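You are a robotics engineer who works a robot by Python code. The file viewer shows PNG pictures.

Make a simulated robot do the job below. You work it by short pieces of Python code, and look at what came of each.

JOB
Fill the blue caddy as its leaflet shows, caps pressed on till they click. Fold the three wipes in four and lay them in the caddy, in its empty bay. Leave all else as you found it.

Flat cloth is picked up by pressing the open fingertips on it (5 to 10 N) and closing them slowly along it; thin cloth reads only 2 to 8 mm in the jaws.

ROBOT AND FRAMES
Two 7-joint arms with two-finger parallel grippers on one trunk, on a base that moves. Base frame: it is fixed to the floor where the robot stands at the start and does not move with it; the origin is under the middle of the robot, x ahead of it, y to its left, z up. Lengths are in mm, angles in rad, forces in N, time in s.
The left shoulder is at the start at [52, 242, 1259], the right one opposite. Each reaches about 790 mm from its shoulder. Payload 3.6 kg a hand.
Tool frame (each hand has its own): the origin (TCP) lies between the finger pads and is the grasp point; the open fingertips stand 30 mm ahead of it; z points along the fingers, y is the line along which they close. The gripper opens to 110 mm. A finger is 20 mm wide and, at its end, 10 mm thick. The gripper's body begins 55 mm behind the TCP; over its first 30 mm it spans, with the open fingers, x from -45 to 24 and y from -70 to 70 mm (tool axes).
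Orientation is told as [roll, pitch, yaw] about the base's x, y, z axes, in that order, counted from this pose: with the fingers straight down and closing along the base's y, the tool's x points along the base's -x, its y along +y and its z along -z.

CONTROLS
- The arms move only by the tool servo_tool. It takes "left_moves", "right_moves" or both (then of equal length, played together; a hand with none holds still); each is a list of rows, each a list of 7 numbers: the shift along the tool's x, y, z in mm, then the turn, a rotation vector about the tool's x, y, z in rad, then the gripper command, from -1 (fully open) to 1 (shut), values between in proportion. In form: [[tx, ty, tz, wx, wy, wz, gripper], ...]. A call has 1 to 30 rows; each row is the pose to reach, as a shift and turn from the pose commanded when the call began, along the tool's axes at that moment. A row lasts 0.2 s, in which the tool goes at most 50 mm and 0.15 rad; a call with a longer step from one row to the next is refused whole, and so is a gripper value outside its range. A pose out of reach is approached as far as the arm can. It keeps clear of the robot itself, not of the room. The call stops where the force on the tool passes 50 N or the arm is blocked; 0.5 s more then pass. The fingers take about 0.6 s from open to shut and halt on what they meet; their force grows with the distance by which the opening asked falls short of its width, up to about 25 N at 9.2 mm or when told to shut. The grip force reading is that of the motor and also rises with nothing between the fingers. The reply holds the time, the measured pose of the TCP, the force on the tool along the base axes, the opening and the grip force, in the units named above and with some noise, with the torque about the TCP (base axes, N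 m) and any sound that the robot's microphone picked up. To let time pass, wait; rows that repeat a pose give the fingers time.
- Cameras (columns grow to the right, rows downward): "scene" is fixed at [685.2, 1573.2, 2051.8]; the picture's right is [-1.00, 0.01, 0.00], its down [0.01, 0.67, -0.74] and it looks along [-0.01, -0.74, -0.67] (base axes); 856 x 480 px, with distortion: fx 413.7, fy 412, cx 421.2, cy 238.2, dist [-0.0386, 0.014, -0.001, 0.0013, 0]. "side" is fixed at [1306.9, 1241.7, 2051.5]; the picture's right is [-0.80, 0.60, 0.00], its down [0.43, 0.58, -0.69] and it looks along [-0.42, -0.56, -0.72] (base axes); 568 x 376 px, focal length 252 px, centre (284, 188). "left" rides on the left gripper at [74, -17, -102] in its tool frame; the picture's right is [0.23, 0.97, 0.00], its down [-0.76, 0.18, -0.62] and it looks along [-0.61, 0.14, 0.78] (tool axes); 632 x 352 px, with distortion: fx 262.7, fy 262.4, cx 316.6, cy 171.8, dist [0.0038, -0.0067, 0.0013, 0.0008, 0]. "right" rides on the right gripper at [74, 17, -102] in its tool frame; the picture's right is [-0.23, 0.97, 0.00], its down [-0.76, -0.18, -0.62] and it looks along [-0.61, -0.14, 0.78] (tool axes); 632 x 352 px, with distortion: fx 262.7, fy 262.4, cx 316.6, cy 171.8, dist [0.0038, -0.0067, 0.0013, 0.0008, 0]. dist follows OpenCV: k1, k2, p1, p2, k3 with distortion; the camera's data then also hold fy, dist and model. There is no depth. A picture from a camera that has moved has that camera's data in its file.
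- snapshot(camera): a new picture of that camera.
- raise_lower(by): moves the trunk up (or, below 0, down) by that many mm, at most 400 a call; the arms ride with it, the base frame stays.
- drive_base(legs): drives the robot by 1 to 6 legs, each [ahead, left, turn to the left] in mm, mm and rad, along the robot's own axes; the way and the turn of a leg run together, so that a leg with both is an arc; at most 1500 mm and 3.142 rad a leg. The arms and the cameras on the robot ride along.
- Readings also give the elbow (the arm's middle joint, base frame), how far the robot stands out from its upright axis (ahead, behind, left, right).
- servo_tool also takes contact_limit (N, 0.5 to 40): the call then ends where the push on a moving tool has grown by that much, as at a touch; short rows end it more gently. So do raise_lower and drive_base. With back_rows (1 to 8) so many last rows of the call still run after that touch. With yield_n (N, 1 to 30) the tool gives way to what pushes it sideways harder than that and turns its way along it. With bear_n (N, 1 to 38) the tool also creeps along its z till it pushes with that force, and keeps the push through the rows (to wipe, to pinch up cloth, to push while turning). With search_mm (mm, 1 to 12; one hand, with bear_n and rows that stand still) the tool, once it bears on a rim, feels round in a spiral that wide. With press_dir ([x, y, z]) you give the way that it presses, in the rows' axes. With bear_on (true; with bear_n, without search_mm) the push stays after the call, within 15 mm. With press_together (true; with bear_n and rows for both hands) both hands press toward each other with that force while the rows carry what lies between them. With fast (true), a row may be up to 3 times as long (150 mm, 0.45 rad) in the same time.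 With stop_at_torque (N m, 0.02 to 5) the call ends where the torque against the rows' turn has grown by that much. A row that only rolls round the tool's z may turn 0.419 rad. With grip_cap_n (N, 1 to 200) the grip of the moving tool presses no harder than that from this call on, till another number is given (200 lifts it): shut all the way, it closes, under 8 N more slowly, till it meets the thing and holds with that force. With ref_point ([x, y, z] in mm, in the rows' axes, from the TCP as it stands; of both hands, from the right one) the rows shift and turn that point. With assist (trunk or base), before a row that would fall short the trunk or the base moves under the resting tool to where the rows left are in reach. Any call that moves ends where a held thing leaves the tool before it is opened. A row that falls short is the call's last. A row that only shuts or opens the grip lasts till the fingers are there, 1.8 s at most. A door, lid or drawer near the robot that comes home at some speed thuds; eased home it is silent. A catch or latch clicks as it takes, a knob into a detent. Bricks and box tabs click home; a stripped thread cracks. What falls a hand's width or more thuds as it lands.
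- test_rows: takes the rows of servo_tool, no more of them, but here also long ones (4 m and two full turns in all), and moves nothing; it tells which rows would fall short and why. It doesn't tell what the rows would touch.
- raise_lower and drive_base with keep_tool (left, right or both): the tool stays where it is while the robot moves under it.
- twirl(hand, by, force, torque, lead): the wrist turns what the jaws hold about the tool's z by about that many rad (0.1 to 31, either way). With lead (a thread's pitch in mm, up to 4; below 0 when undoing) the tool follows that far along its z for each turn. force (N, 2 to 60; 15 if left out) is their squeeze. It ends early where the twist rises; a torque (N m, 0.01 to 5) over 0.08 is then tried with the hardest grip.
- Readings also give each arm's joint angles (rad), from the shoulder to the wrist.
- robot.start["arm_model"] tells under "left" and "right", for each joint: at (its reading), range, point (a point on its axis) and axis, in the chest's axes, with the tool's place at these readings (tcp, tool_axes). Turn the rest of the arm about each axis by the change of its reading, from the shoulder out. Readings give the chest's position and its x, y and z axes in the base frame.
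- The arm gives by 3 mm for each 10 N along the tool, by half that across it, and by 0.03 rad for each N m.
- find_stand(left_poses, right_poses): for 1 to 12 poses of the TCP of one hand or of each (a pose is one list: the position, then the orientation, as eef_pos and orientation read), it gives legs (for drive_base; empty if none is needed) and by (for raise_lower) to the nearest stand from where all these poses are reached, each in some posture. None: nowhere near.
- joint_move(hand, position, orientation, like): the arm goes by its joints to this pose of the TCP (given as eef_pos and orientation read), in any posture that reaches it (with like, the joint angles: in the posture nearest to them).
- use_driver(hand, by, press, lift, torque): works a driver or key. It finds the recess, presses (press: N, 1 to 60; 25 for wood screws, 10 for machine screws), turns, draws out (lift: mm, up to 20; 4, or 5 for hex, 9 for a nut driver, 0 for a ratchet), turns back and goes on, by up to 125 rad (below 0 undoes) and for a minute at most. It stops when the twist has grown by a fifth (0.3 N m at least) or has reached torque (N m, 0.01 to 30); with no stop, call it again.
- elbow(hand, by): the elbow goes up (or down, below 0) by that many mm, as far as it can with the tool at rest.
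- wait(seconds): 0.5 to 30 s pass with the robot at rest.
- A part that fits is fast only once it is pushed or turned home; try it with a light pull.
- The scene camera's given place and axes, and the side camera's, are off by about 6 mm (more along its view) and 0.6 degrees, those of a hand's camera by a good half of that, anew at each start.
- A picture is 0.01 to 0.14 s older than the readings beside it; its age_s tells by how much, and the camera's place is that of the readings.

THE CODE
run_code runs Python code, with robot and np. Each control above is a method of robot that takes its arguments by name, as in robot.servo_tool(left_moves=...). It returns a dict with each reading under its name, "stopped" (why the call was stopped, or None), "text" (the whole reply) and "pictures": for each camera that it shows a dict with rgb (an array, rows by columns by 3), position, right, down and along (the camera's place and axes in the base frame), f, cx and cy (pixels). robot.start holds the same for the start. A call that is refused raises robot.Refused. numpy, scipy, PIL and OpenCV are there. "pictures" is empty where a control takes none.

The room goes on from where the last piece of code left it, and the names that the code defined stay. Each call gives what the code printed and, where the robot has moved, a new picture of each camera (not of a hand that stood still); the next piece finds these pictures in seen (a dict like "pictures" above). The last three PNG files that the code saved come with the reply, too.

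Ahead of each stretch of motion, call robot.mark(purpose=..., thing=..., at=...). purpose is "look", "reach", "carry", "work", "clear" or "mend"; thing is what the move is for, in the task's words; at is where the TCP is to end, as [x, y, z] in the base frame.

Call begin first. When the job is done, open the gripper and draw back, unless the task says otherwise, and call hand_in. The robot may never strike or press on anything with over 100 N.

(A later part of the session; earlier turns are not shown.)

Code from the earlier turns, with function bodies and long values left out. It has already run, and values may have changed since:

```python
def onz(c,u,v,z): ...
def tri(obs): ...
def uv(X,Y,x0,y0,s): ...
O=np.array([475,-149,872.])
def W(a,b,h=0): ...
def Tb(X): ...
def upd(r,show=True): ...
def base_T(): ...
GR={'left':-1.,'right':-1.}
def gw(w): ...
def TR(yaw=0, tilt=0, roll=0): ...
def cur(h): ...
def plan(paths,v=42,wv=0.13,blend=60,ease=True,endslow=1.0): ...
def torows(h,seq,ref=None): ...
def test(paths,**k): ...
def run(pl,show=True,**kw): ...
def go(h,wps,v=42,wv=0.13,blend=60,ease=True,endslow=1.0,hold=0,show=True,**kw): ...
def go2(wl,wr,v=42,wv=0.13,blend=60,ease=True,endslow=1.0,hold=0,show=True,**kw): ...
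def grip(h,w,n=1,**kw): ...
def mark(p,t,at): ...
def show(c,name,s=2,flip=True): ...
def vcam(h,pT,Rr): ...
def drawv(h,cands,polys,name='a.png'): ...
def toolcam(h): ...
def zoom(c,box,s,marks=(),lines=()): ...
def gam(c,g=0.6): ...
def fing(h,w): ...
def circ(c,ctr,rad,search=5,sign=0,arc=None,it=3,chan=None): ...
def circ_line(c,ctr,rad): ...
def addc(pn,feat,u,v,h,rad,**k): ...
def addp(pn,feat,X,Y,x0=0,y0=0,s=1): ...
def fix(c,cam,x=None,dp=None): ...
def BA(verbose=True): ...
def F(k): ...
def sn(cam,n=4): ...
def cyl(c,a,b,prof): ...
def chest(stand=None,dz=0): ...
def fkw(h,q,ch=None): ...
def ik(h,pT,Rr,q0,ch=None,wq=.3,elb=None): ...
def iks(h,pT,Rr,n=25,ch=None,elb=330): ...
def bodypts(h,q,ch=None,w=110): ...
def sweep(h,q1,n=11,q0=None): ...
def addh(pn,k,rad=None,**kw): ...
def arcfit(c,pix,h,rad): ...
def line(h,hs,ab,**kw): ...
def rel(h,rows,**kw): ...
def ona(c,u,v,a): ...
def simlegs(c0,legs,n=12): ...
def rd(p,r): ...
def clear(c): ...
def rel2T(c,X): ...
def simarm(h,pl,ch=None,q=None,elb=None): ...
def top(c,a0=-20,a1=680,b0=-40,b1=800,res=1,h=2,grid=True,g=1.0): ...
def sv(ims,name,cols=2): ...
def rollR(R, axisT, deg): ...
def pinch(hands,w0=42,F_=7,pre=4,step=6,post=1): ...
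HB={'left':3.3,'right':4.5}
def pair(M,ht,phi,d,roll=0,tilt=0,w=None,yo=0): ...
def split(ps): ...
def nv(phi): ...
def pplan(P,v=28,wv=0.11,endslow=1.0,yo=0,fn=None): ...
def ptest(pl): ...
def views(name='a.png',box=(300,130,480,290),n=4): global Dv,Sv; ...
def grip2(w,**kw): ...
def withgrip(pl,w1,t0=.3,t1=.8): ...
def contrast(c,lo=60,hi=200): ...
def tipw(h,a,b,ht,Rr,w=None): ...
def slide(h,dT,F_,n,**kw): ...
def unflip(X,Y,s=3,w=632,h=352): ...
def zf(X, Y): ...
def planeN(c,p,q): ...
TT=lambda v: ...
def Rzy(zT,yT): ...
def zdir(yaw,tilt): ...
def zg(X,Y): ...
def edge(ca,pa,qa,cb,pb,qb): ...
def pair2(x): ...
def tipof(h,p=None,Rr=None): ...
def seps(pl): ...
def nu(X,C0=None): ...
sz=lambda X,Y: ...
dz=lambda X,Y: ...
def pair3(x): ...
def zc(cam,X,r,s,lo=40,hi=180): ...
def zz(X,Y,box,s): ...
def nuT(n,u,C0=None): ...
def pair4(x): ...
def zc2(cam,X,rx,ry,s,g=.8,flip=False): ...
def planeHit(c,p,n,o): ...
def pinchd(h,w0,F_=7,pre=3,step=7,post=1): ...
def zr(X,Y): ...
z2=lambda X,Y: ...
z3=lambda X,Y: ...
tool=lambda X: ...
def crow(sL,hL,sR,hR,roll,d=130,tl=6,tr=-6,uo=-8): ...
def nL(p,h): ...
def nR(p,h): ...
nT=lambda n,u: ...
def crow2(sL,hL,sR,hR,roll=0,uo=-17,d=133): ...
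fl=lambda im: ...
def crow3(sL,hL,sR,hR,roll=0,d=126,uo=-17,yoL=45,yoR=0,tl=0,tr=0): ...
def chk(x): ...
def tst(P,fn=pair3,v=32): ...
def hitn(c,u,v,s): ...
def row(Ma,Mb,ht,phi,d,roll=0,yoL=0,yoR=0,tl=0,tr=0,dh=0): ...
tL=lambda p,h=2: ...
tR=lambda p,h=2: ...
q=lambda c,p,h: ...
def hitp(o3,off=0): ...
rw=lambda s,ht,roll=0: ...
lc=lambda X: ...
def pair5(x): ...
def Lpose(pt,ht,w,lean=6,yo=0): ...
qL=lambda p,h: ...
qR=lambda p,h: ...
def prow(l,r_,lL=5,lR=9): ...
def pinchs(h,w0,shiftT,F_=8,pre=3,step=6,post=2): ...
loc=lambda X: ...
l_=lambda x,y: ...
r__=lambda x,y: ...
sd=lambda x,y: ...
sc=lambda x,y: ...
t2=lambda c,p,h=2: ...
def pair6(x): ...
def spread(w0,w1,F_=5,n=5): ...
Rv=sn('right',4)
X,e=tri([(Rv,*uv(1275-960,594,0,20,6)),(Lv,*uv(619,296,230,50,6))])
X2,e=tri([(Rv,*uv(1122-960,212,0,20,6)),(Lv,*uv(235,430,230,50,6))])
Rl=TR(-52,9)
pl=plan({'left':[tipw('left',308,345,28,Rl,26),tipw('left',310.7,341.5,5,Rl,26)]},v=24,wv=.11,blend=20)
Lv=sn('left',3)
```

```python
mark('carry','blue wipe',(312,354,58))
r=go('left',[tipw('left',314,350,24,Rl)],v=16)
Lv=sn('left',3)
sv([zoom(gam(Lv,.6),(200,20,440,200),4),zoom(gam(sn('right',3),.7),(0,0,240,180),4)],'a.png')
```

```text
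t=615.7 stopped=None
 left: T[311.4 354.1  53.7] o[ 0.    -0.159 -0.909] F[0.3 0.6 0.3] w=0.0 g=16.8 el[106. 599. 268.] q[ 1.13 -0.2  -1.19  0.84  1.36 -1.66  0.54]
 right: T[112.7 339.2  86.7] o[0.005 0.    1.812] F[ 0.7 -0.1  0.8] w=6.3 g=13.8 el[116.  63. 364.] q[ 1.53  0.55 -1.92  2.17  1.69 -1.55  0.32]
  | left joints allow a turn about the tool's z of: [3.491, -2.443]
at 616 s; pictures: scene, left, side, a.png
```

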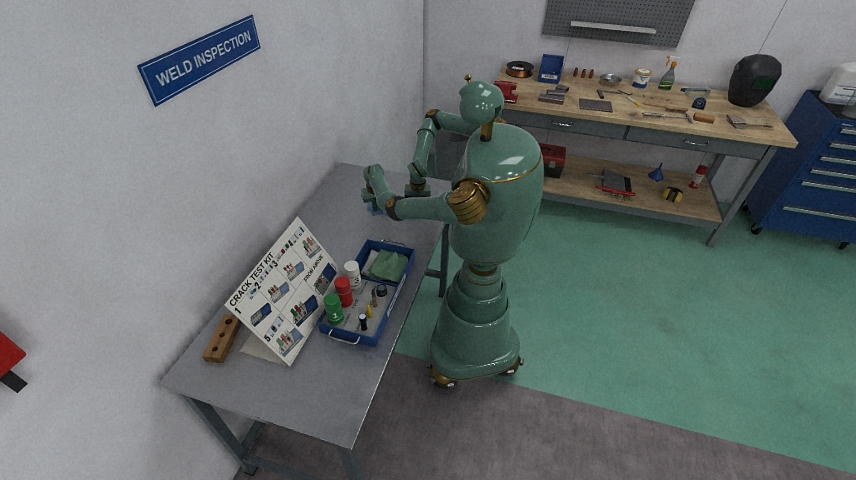

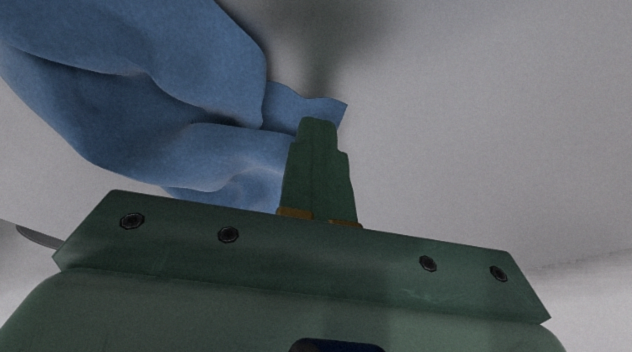

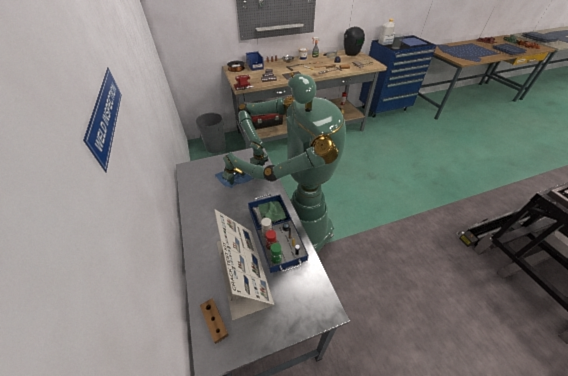

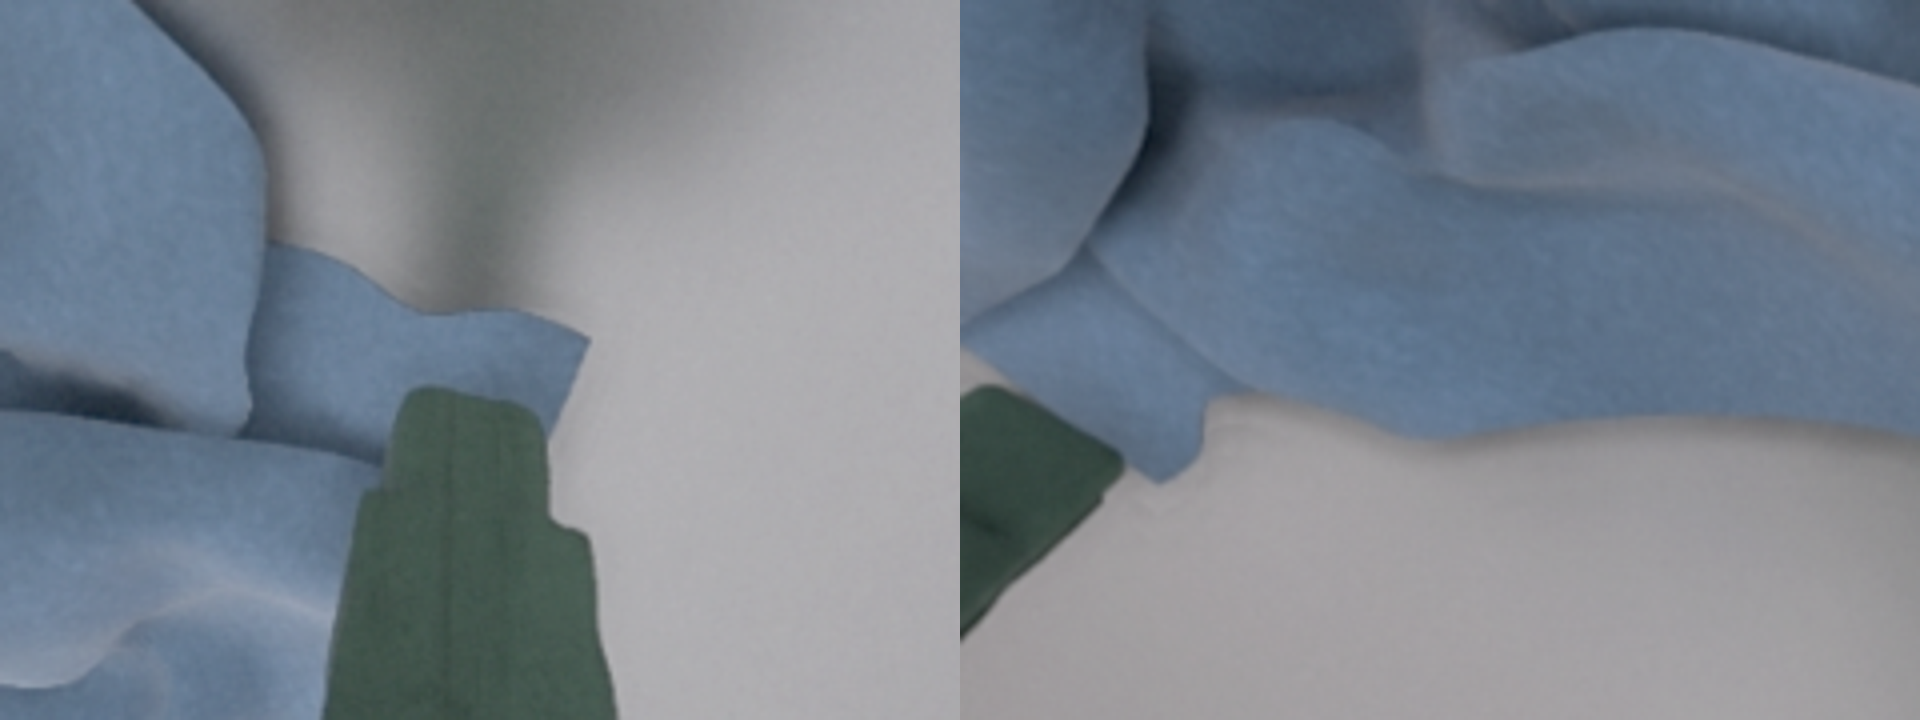

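```python
for n,p in(('corner',(590,342)),('notch',(420,315)),('top edge end',(268,240)),('side',(548,440)),('junction',(240,432)),('cone',(380,465))):
    print(n,Tb(onz(Lv,*uv(*p,200,20,4),O[2]+2)).round(1),Tb(onz(Lv,*uv(*p,200,20,4),O[2]+10)).round(1))
sv([top(Lv,240,380,290,400,.15,2,g=.6),top(sn('right',3),240,380,290,400,.15,2,g=.7)],'a.png')
```

```text
corner [321.8 367.1   2. ] [317.3 369.8  10. ]
notch [302.4 349.6   2. ] [299.  353.3  10. ]
top edge end [279.9 340.4   2. ] [277.8 344.6  10. ]
side [333.2 350.9   2. ] [328.1 354.6  10. ]
junction [300.7 311.    2. ] [297.4 317.   10. ]
cone [320.2 325.    2. ] [315.8 330.1  10. ]
at 616 s; pictures: a.png
```

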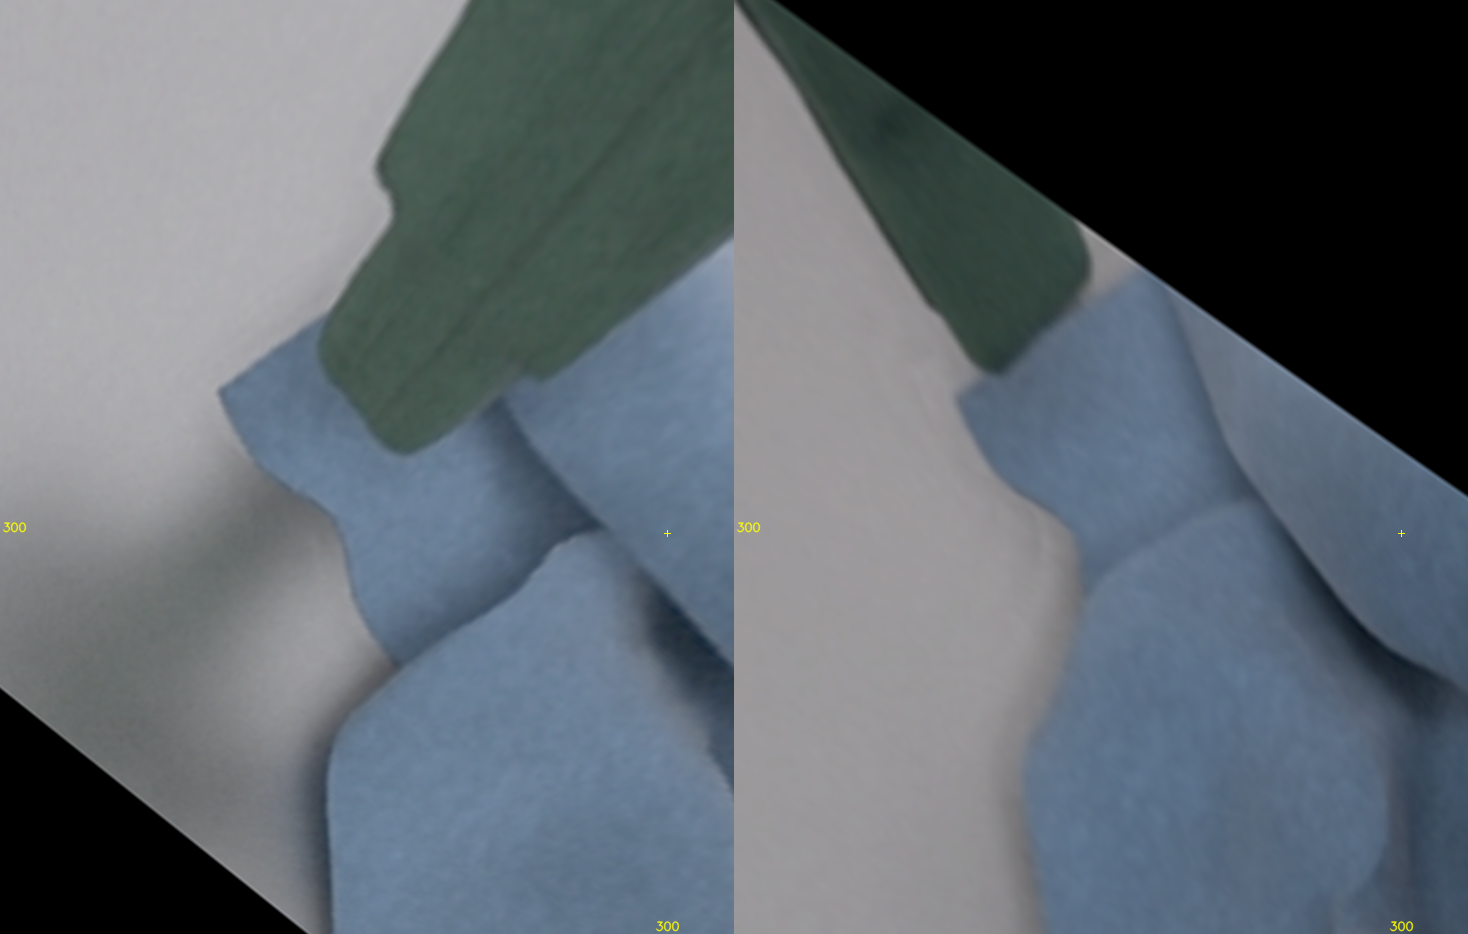

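```python
Cn=np.array([321.5,367.]);e1=np.array([-.84,-.54]);e2=np.array([.57,-.82])
Rl=TR(-56,7)
P1=Cn+22*e1+13*e2;P2=Cn+27*e1+13*e2
pl=plan({'left':[tipw('left',*P1,20,Rl,28),tipw('left',*P1,4,Rl,28)]},v=9,wv=.11,blend=8)
p,R_,g=pl['left'][-1];T2=W(*tipw('left',*P2,4,Rl)[0])
pl['left']+=[(p+(T2-p)*k,R_,gw(28+10*k)) for k in (.5,1,1)]
if ptest(pl):
    mark('mend','blue wipe',(304,345,37))
    r=run(pl)
Lv=sn('left',3)
sv([zoom(gam(Lv,.6),(200,20,440,200),4),zoom(gam(sn('right',3),.7),(0,0,240,180),4)],'a.png')
```

```text
7 rows: every row is in reach
t=617.2 stopped=None
 left: T[303.8 345.4  37.3] o[ 0.002 -0.119 -0.982] F[0.4 1.  0. ] w=38.0 g=0.1 el[ 99. 576. 271.] q[ 1.12 -0.27 -1.2   0.71  1.35 -1.63  0.42]
 right: T[112.6 339.4  86.7] o[0.005 0.    1.812] F[ 0.7 -0.3  0.5] w=6.3 g=13.7 el[116.  63. 364.] q[ 1.52  0.55 -1.92  2.17  1.69 -1.55  0.32]
  | left joints allow a turn about the tool's z of: [3.316, -2.618]
at 617 s; pictures: scene, left, side, a.png
```

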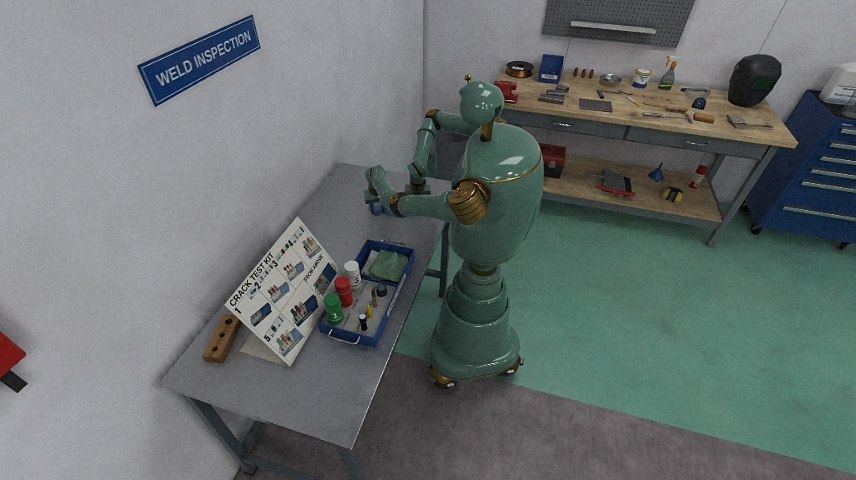

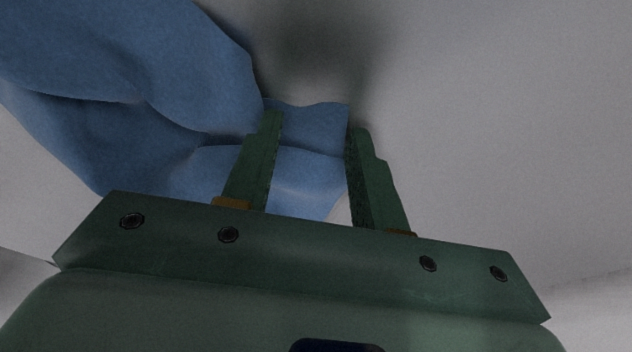

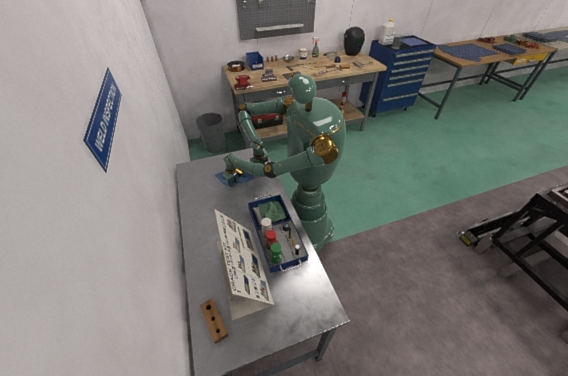

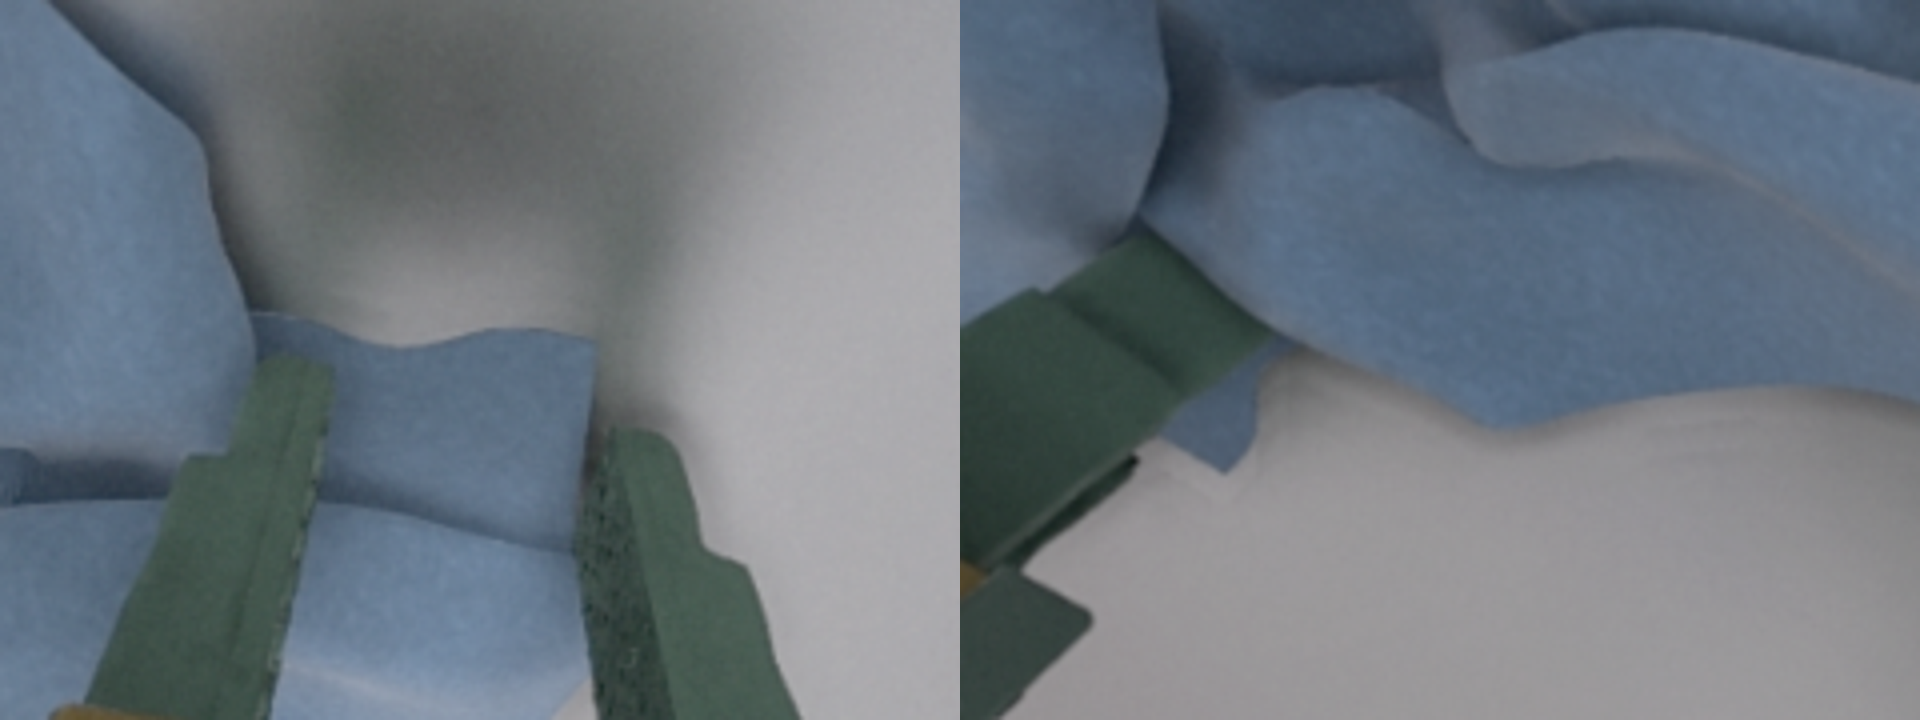

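```python
mark('mend','blue wipe',(304,345,34))
r=upd(robot.servo_tool(left_moves=[[0,0,0,0,0,0,GR['left']]]*3,bear_n=6,bear_on=True))
pl=plan({'right':[tipw('right',66,335,62,TR(104,0,0))]},v=14,wv=.11)
if ptest(pl):
    mark('mend','blue wipe',(66,335,96))
    r=run(pl)
Lv=sn('left',3);Rv=sn('right',3)
sv([zoom(gam(Lv,.6),(140,0,440,200),3),zoom(gam(Rv,.7),(0,0,340,200),3)],'a.png')
```

```text
t=618.1 stopped=None
 left: T[303.9 343.9  34.1] o[ 0.    -0.119 -0.984] F[0.7 0.  5.8] w=37.8 g=0.0 el[ 98. 573. 271.] q[ 1.12 -0.28 -1.2   0.68  1.34 -1.61  0.4 ]
 right: T[112.3 339.4  86.8] o[0.005 0.    1.812] F[ 0.7 -0.3  0.6] w=6.3 g=13.7 el[116.  63. 364.] q[ 1.52  0.55 -1.92  2.17  1.69 -1.54  0.32]
  | left joints allow a turn about the tool's z of: [3.316, -2.618]
5 rows: every row is in reach
t=619.4 stopped=None
 left: T[303.9 343.7  34.1] o[-0.002 -0.119 -0.982] F[0.4 0.2 6. ] w=38.0 g=0.1 el[ 98. 573. 272.] q[ 1.12 -0.28 -1.2   0.68  1.35 -1.61  0.4 ]
 right: T[ 65.5 335.2  96.4] o[-0.004  0.     1.813] F[ 1.1 -0.4  0.4] w=6.3 g=14.5 el[116.  62. 368.] q[ 1.54  0.55 -1.96  2.34  1.64 -1.58  0.51]
  | right joints allow a turn about the tool's z of: [2.443, -3.491]
at 620 s; pictures: scene, right, left, side
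```

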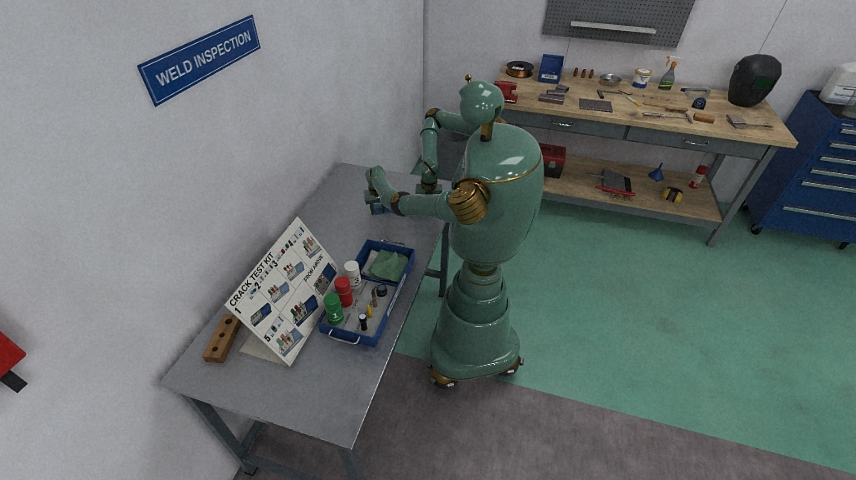

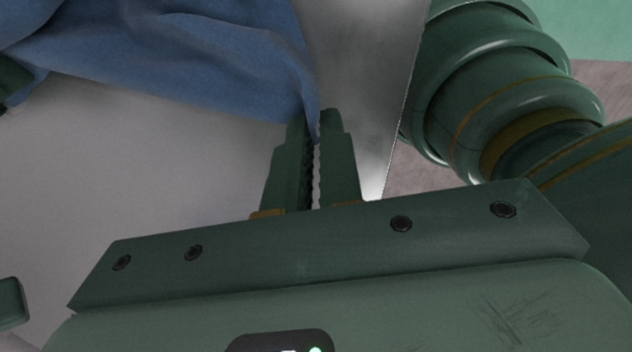

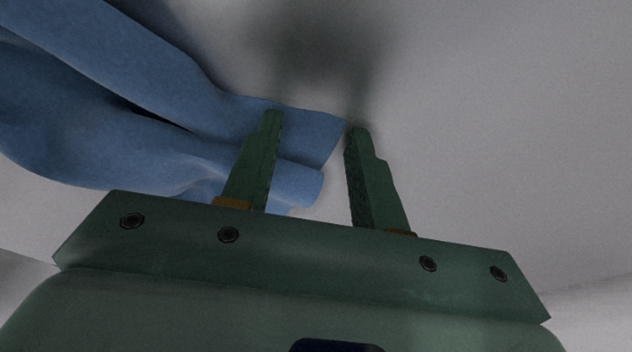

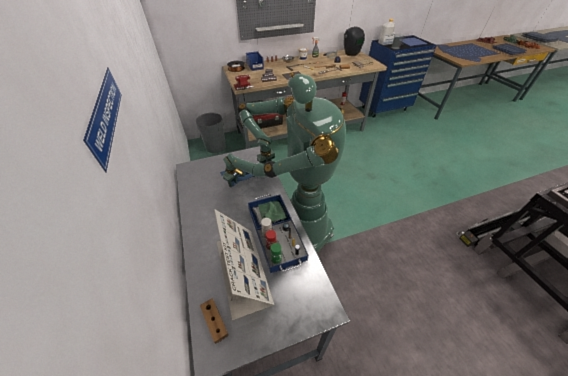

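```python
sv([zoom(gam(Lv,.6),(140,20,400,230),5)],'a.png')
sv([top(Lv,180,380,270,400,.2,2,g=.6),top(Rv,180,380,270,400,.2,2,g=.7)],'b.png')
```

```text
at 620 s; pictures: a.png, b.png
```

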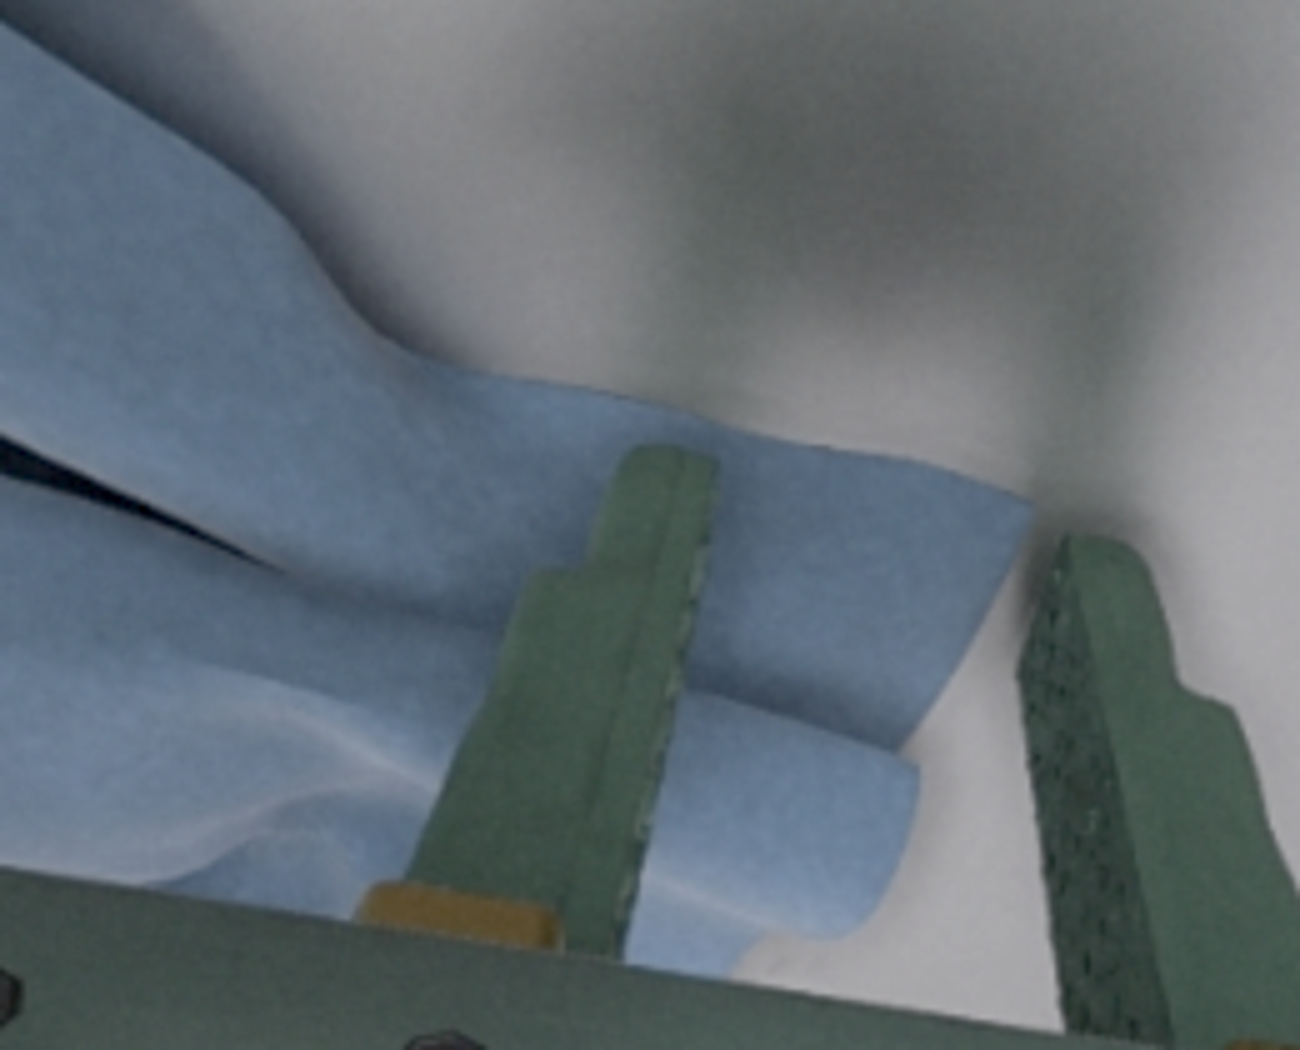

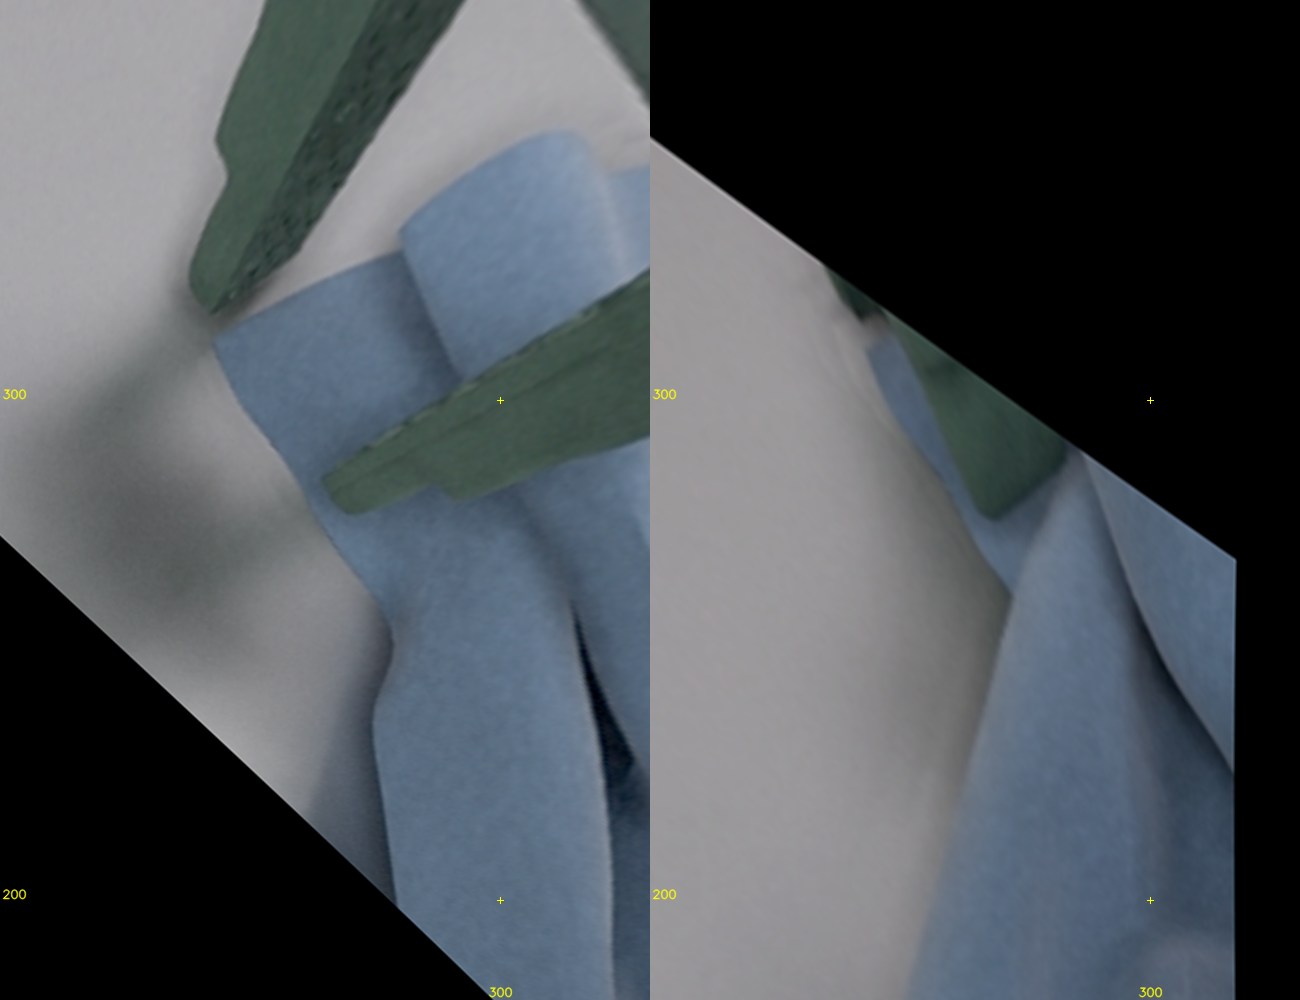

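```python
Rl=TR(-60,7);P=np.array([294.5,332.])
t0=tipof('left')
wl=[tipw('left',t0[0]-2,t0[1]-1,9,TR(-57,7),39),tipw('left',P[0]+1,P[1]+.5,9,Rl,42),tipw('left',*P,4,Rl,42)]
wr=[tipw('right',72,335,60,TR(104,0,0)),tipw('right',78,335,57,TR(104,0,0)),tipw('right',80,335,56,TR(104,0,0))]
pl=plan({'left':wl,'right':wr},v=9,wv=.11,blend=5)
if ptest(pl):
    mark('mend','blue wipe',(292,335,37))
    r=run(pl)
Lv=sn('left',3)
sv([zoom(gam(Lv,.6),(180,20,420,200),4)],'a.png')
```

```text
4 rows: every row is in reach
t=620.7 stopped=None
 left: T[292.9 335.9  34.2] o[ 0.003 -0.119 -1.043] F[0.3 1.  0.5] w=40.9 g=0.0 el[ 96. 574. 267.] q[ 1.11 -0.28 -1.21  0.73  1.34 -1.64  0.4 ]
 right: T[ 81.1 335.1  90.6] o[-0.002  0.     1.813] F[ 0.6 -0.2  0.8] w=6.3 g=14.1 el[114.  61. 365.] q[ 1.53  0.56 -1.95  2.28  1.64 -1.56  0.44]
  | left joints allow a turn about the tool's z of: [3.316, -2.618]
  | right joints allow a turn about the tool's z of: [2.443, -3.491]
at 621 s; pictures: scene, right, left, side, a.png
```

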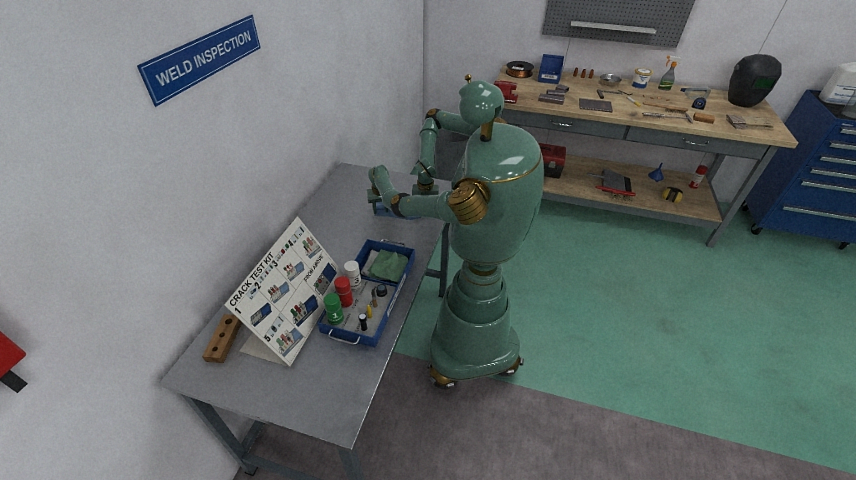

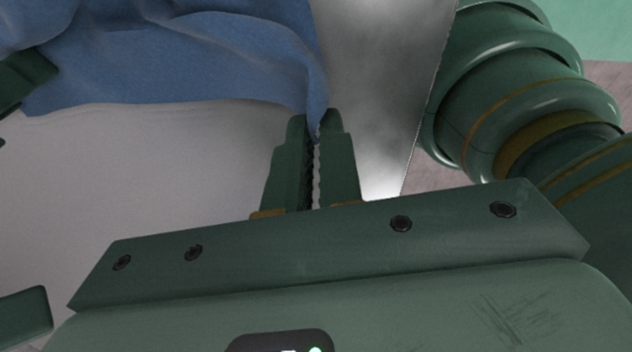

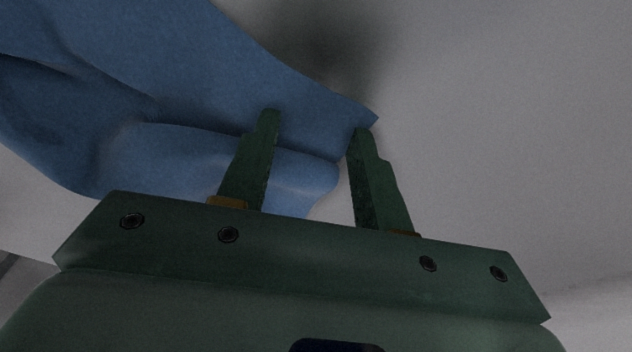

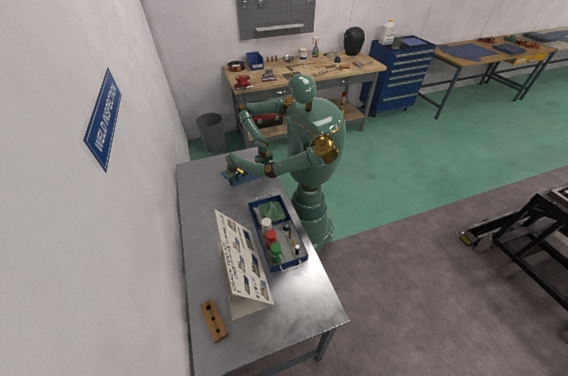

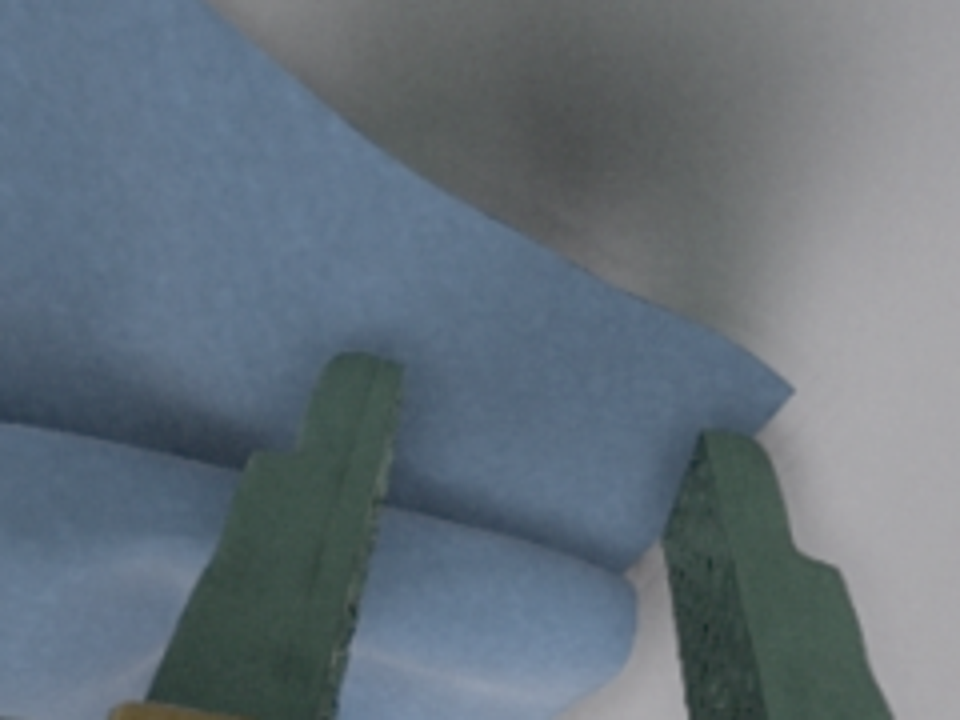

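```python
for n,p in(('corner',(793,390)),('edge1',(620,288)),('edge2',(440,190)),('edge3',(210,5)),('side',(625,572)),('cone1',(390,507)),('cone2',(240,468)),('tip in',(400,362)),('tip out',(703,432)),('tip out far',(664,540))):
    print(n,Tb(onz(Lv,*uv(*p,180,20,4),O[2]+2)).round(1),Tb(onz(Lv,*uv(*p,180,20,4),O[2]+10)).round(1))
print(tipof('left'))
sv([top(Lv,200,360,270,400,.16,2,g=.6)],'b.png')
```

```text
corner [312.4 362.6   2. ] [307.4 365.1  10. ]
edge1 [284.5 356.7   2. ] [281.3 359.6  10. ]
edge2 [260.  350.6   2. ] [258.3 353.9  10. ]
edge3 [229.6 349.2   2. ] [230.  352.5  10. ]
side [320.9 322.8   2. ] [315.3 327.9  10. ]
cone1 [285.6 307.    2. ] [282.3 313.1  10. ]
cone2 [265.  297.4   2. ] [263.1 304.1  10. ]
tip in [271.  328.4   2. ] [268.7 333.2  10. ]
tip out [309.  349.4   2. ] [304.1 352.8  10. ]
tip out far [320.2 331.8   2. ] [314.7 336.3  10. ]
[294.74454036 332.87549394   1.1122985 ]
at 621 s; pictures: b.png
```

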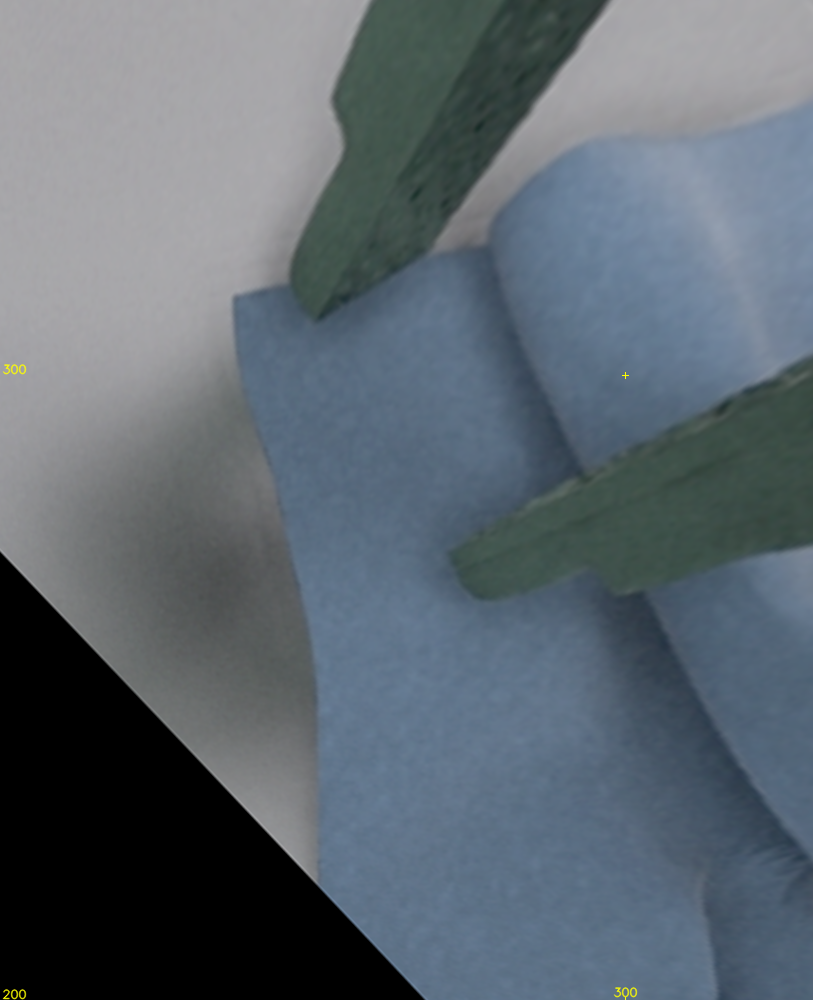

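```python
Rl=TR(-75,6);P=np.array([289.,344.]);t0=tipof('left')
wl=[tipw('left',t0[0],t0[1]+1,9,TR(-62,7),42),tipw('left',P[0],P[1],9,TR(-73,6),42),tipw('left',*P,4,Rl,42)]
pl=plan({'left':wl},v=7,wv=.07,blend=4)
if ptest(pl):
    mark('mend','blue wipe',(288,347,37))
    r=run(pl)
Lv=sn('left',3)
sv([zoom(gam(Lv,.6),(180,20,420,200),4)],'a.png')
```

```text
6 rows: every row is in reach
t=622.3 stopped=None
 left: T[287.9 346.6  37.5] o[-0.002 -0.11  -1.31 ] F[ 0.5  0.6 -0.1] w=40.9 g=0.1 el[100. 588. 262.] q[ 1.1  -0.23 -1.2   0.81  1.4  -1.7   0.16]
 right: T[ 80.6 334.7  90.2] o[-0.002  0.     1.813] F[ 0.5 -0.4  0.8] w=6.3 g=13.7 el[114.  61. 365.] q[ 1.53  0.56 -1.95  2.29  1.64 -1.56  0.44]
  | left joints allow a turn about the tool's z of: [3.142, -2.793]
at 622 s; pictures: scene, left, side, a.png
```

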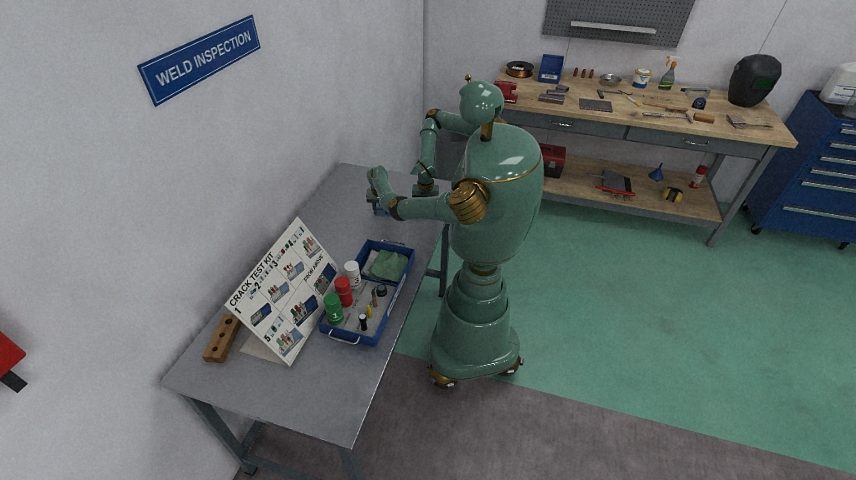

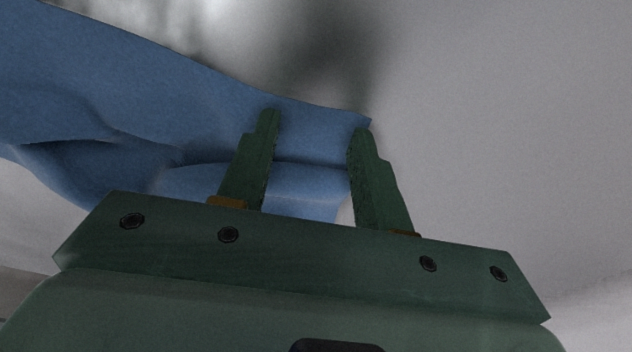

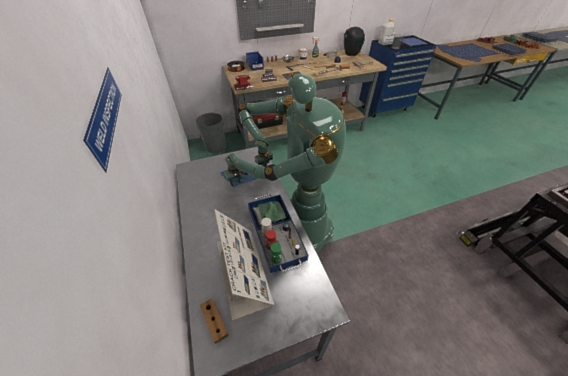

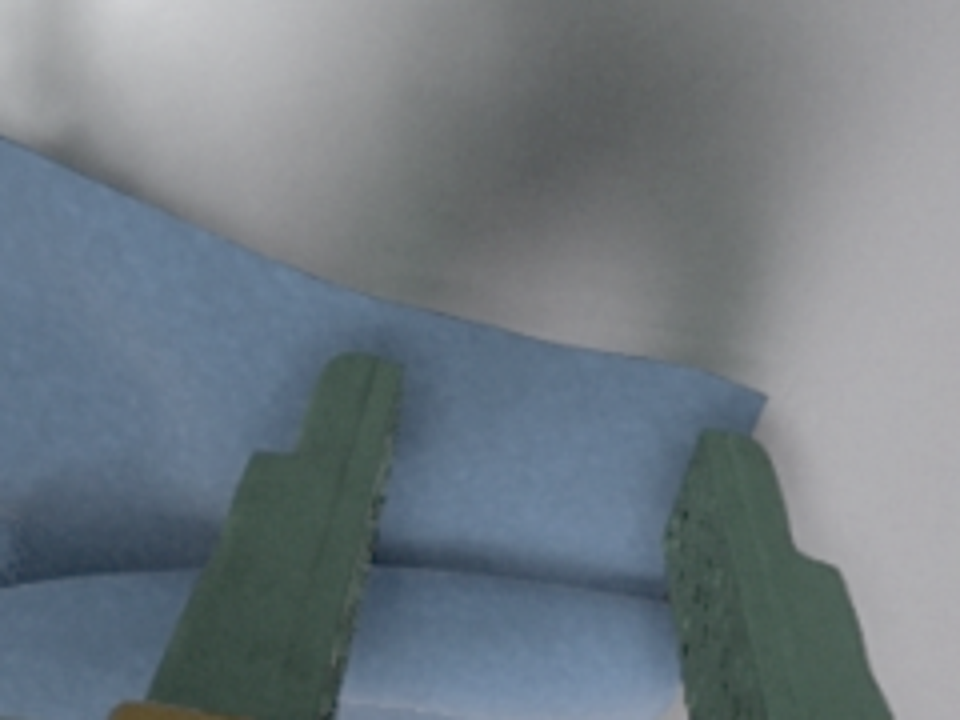

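```python
mark('work','blue wipe',(288,346,34))
r=pinch(['left'],41,7.5,pre=4,step=6,post=2)
Lv=sn('left',3)
sv([zoom(gam(Lv,.6),(180,20,420,200),4)],'a.png')
```

```text
t=626.6 stopped=None
 left: T[288.5 346.1  34. ] o[ 0.    -0.112 -1.31 ] F[ 0.4 -0.3  5.5] w=2.1 g=25.2 el[ 98. 586. 262.] q[ 1.1  -0.24 -1.2   0.78  1.39 -1.68  0.14]
 right: T[ 80.2 335.1  90.3] o[-0.004  0.     1.813] F[ 0.4 -0.3  0.8] w=6.3 g=13.9 el[114.  61. 365.] q[ 1.53  0.56 -1.95  2.29  1.64 -1.56  0.44]
  | left joints allow a turn about the tool's z of: [3.142, -2.967]
at 627 s; pictures: scene, left, side, a.png
```

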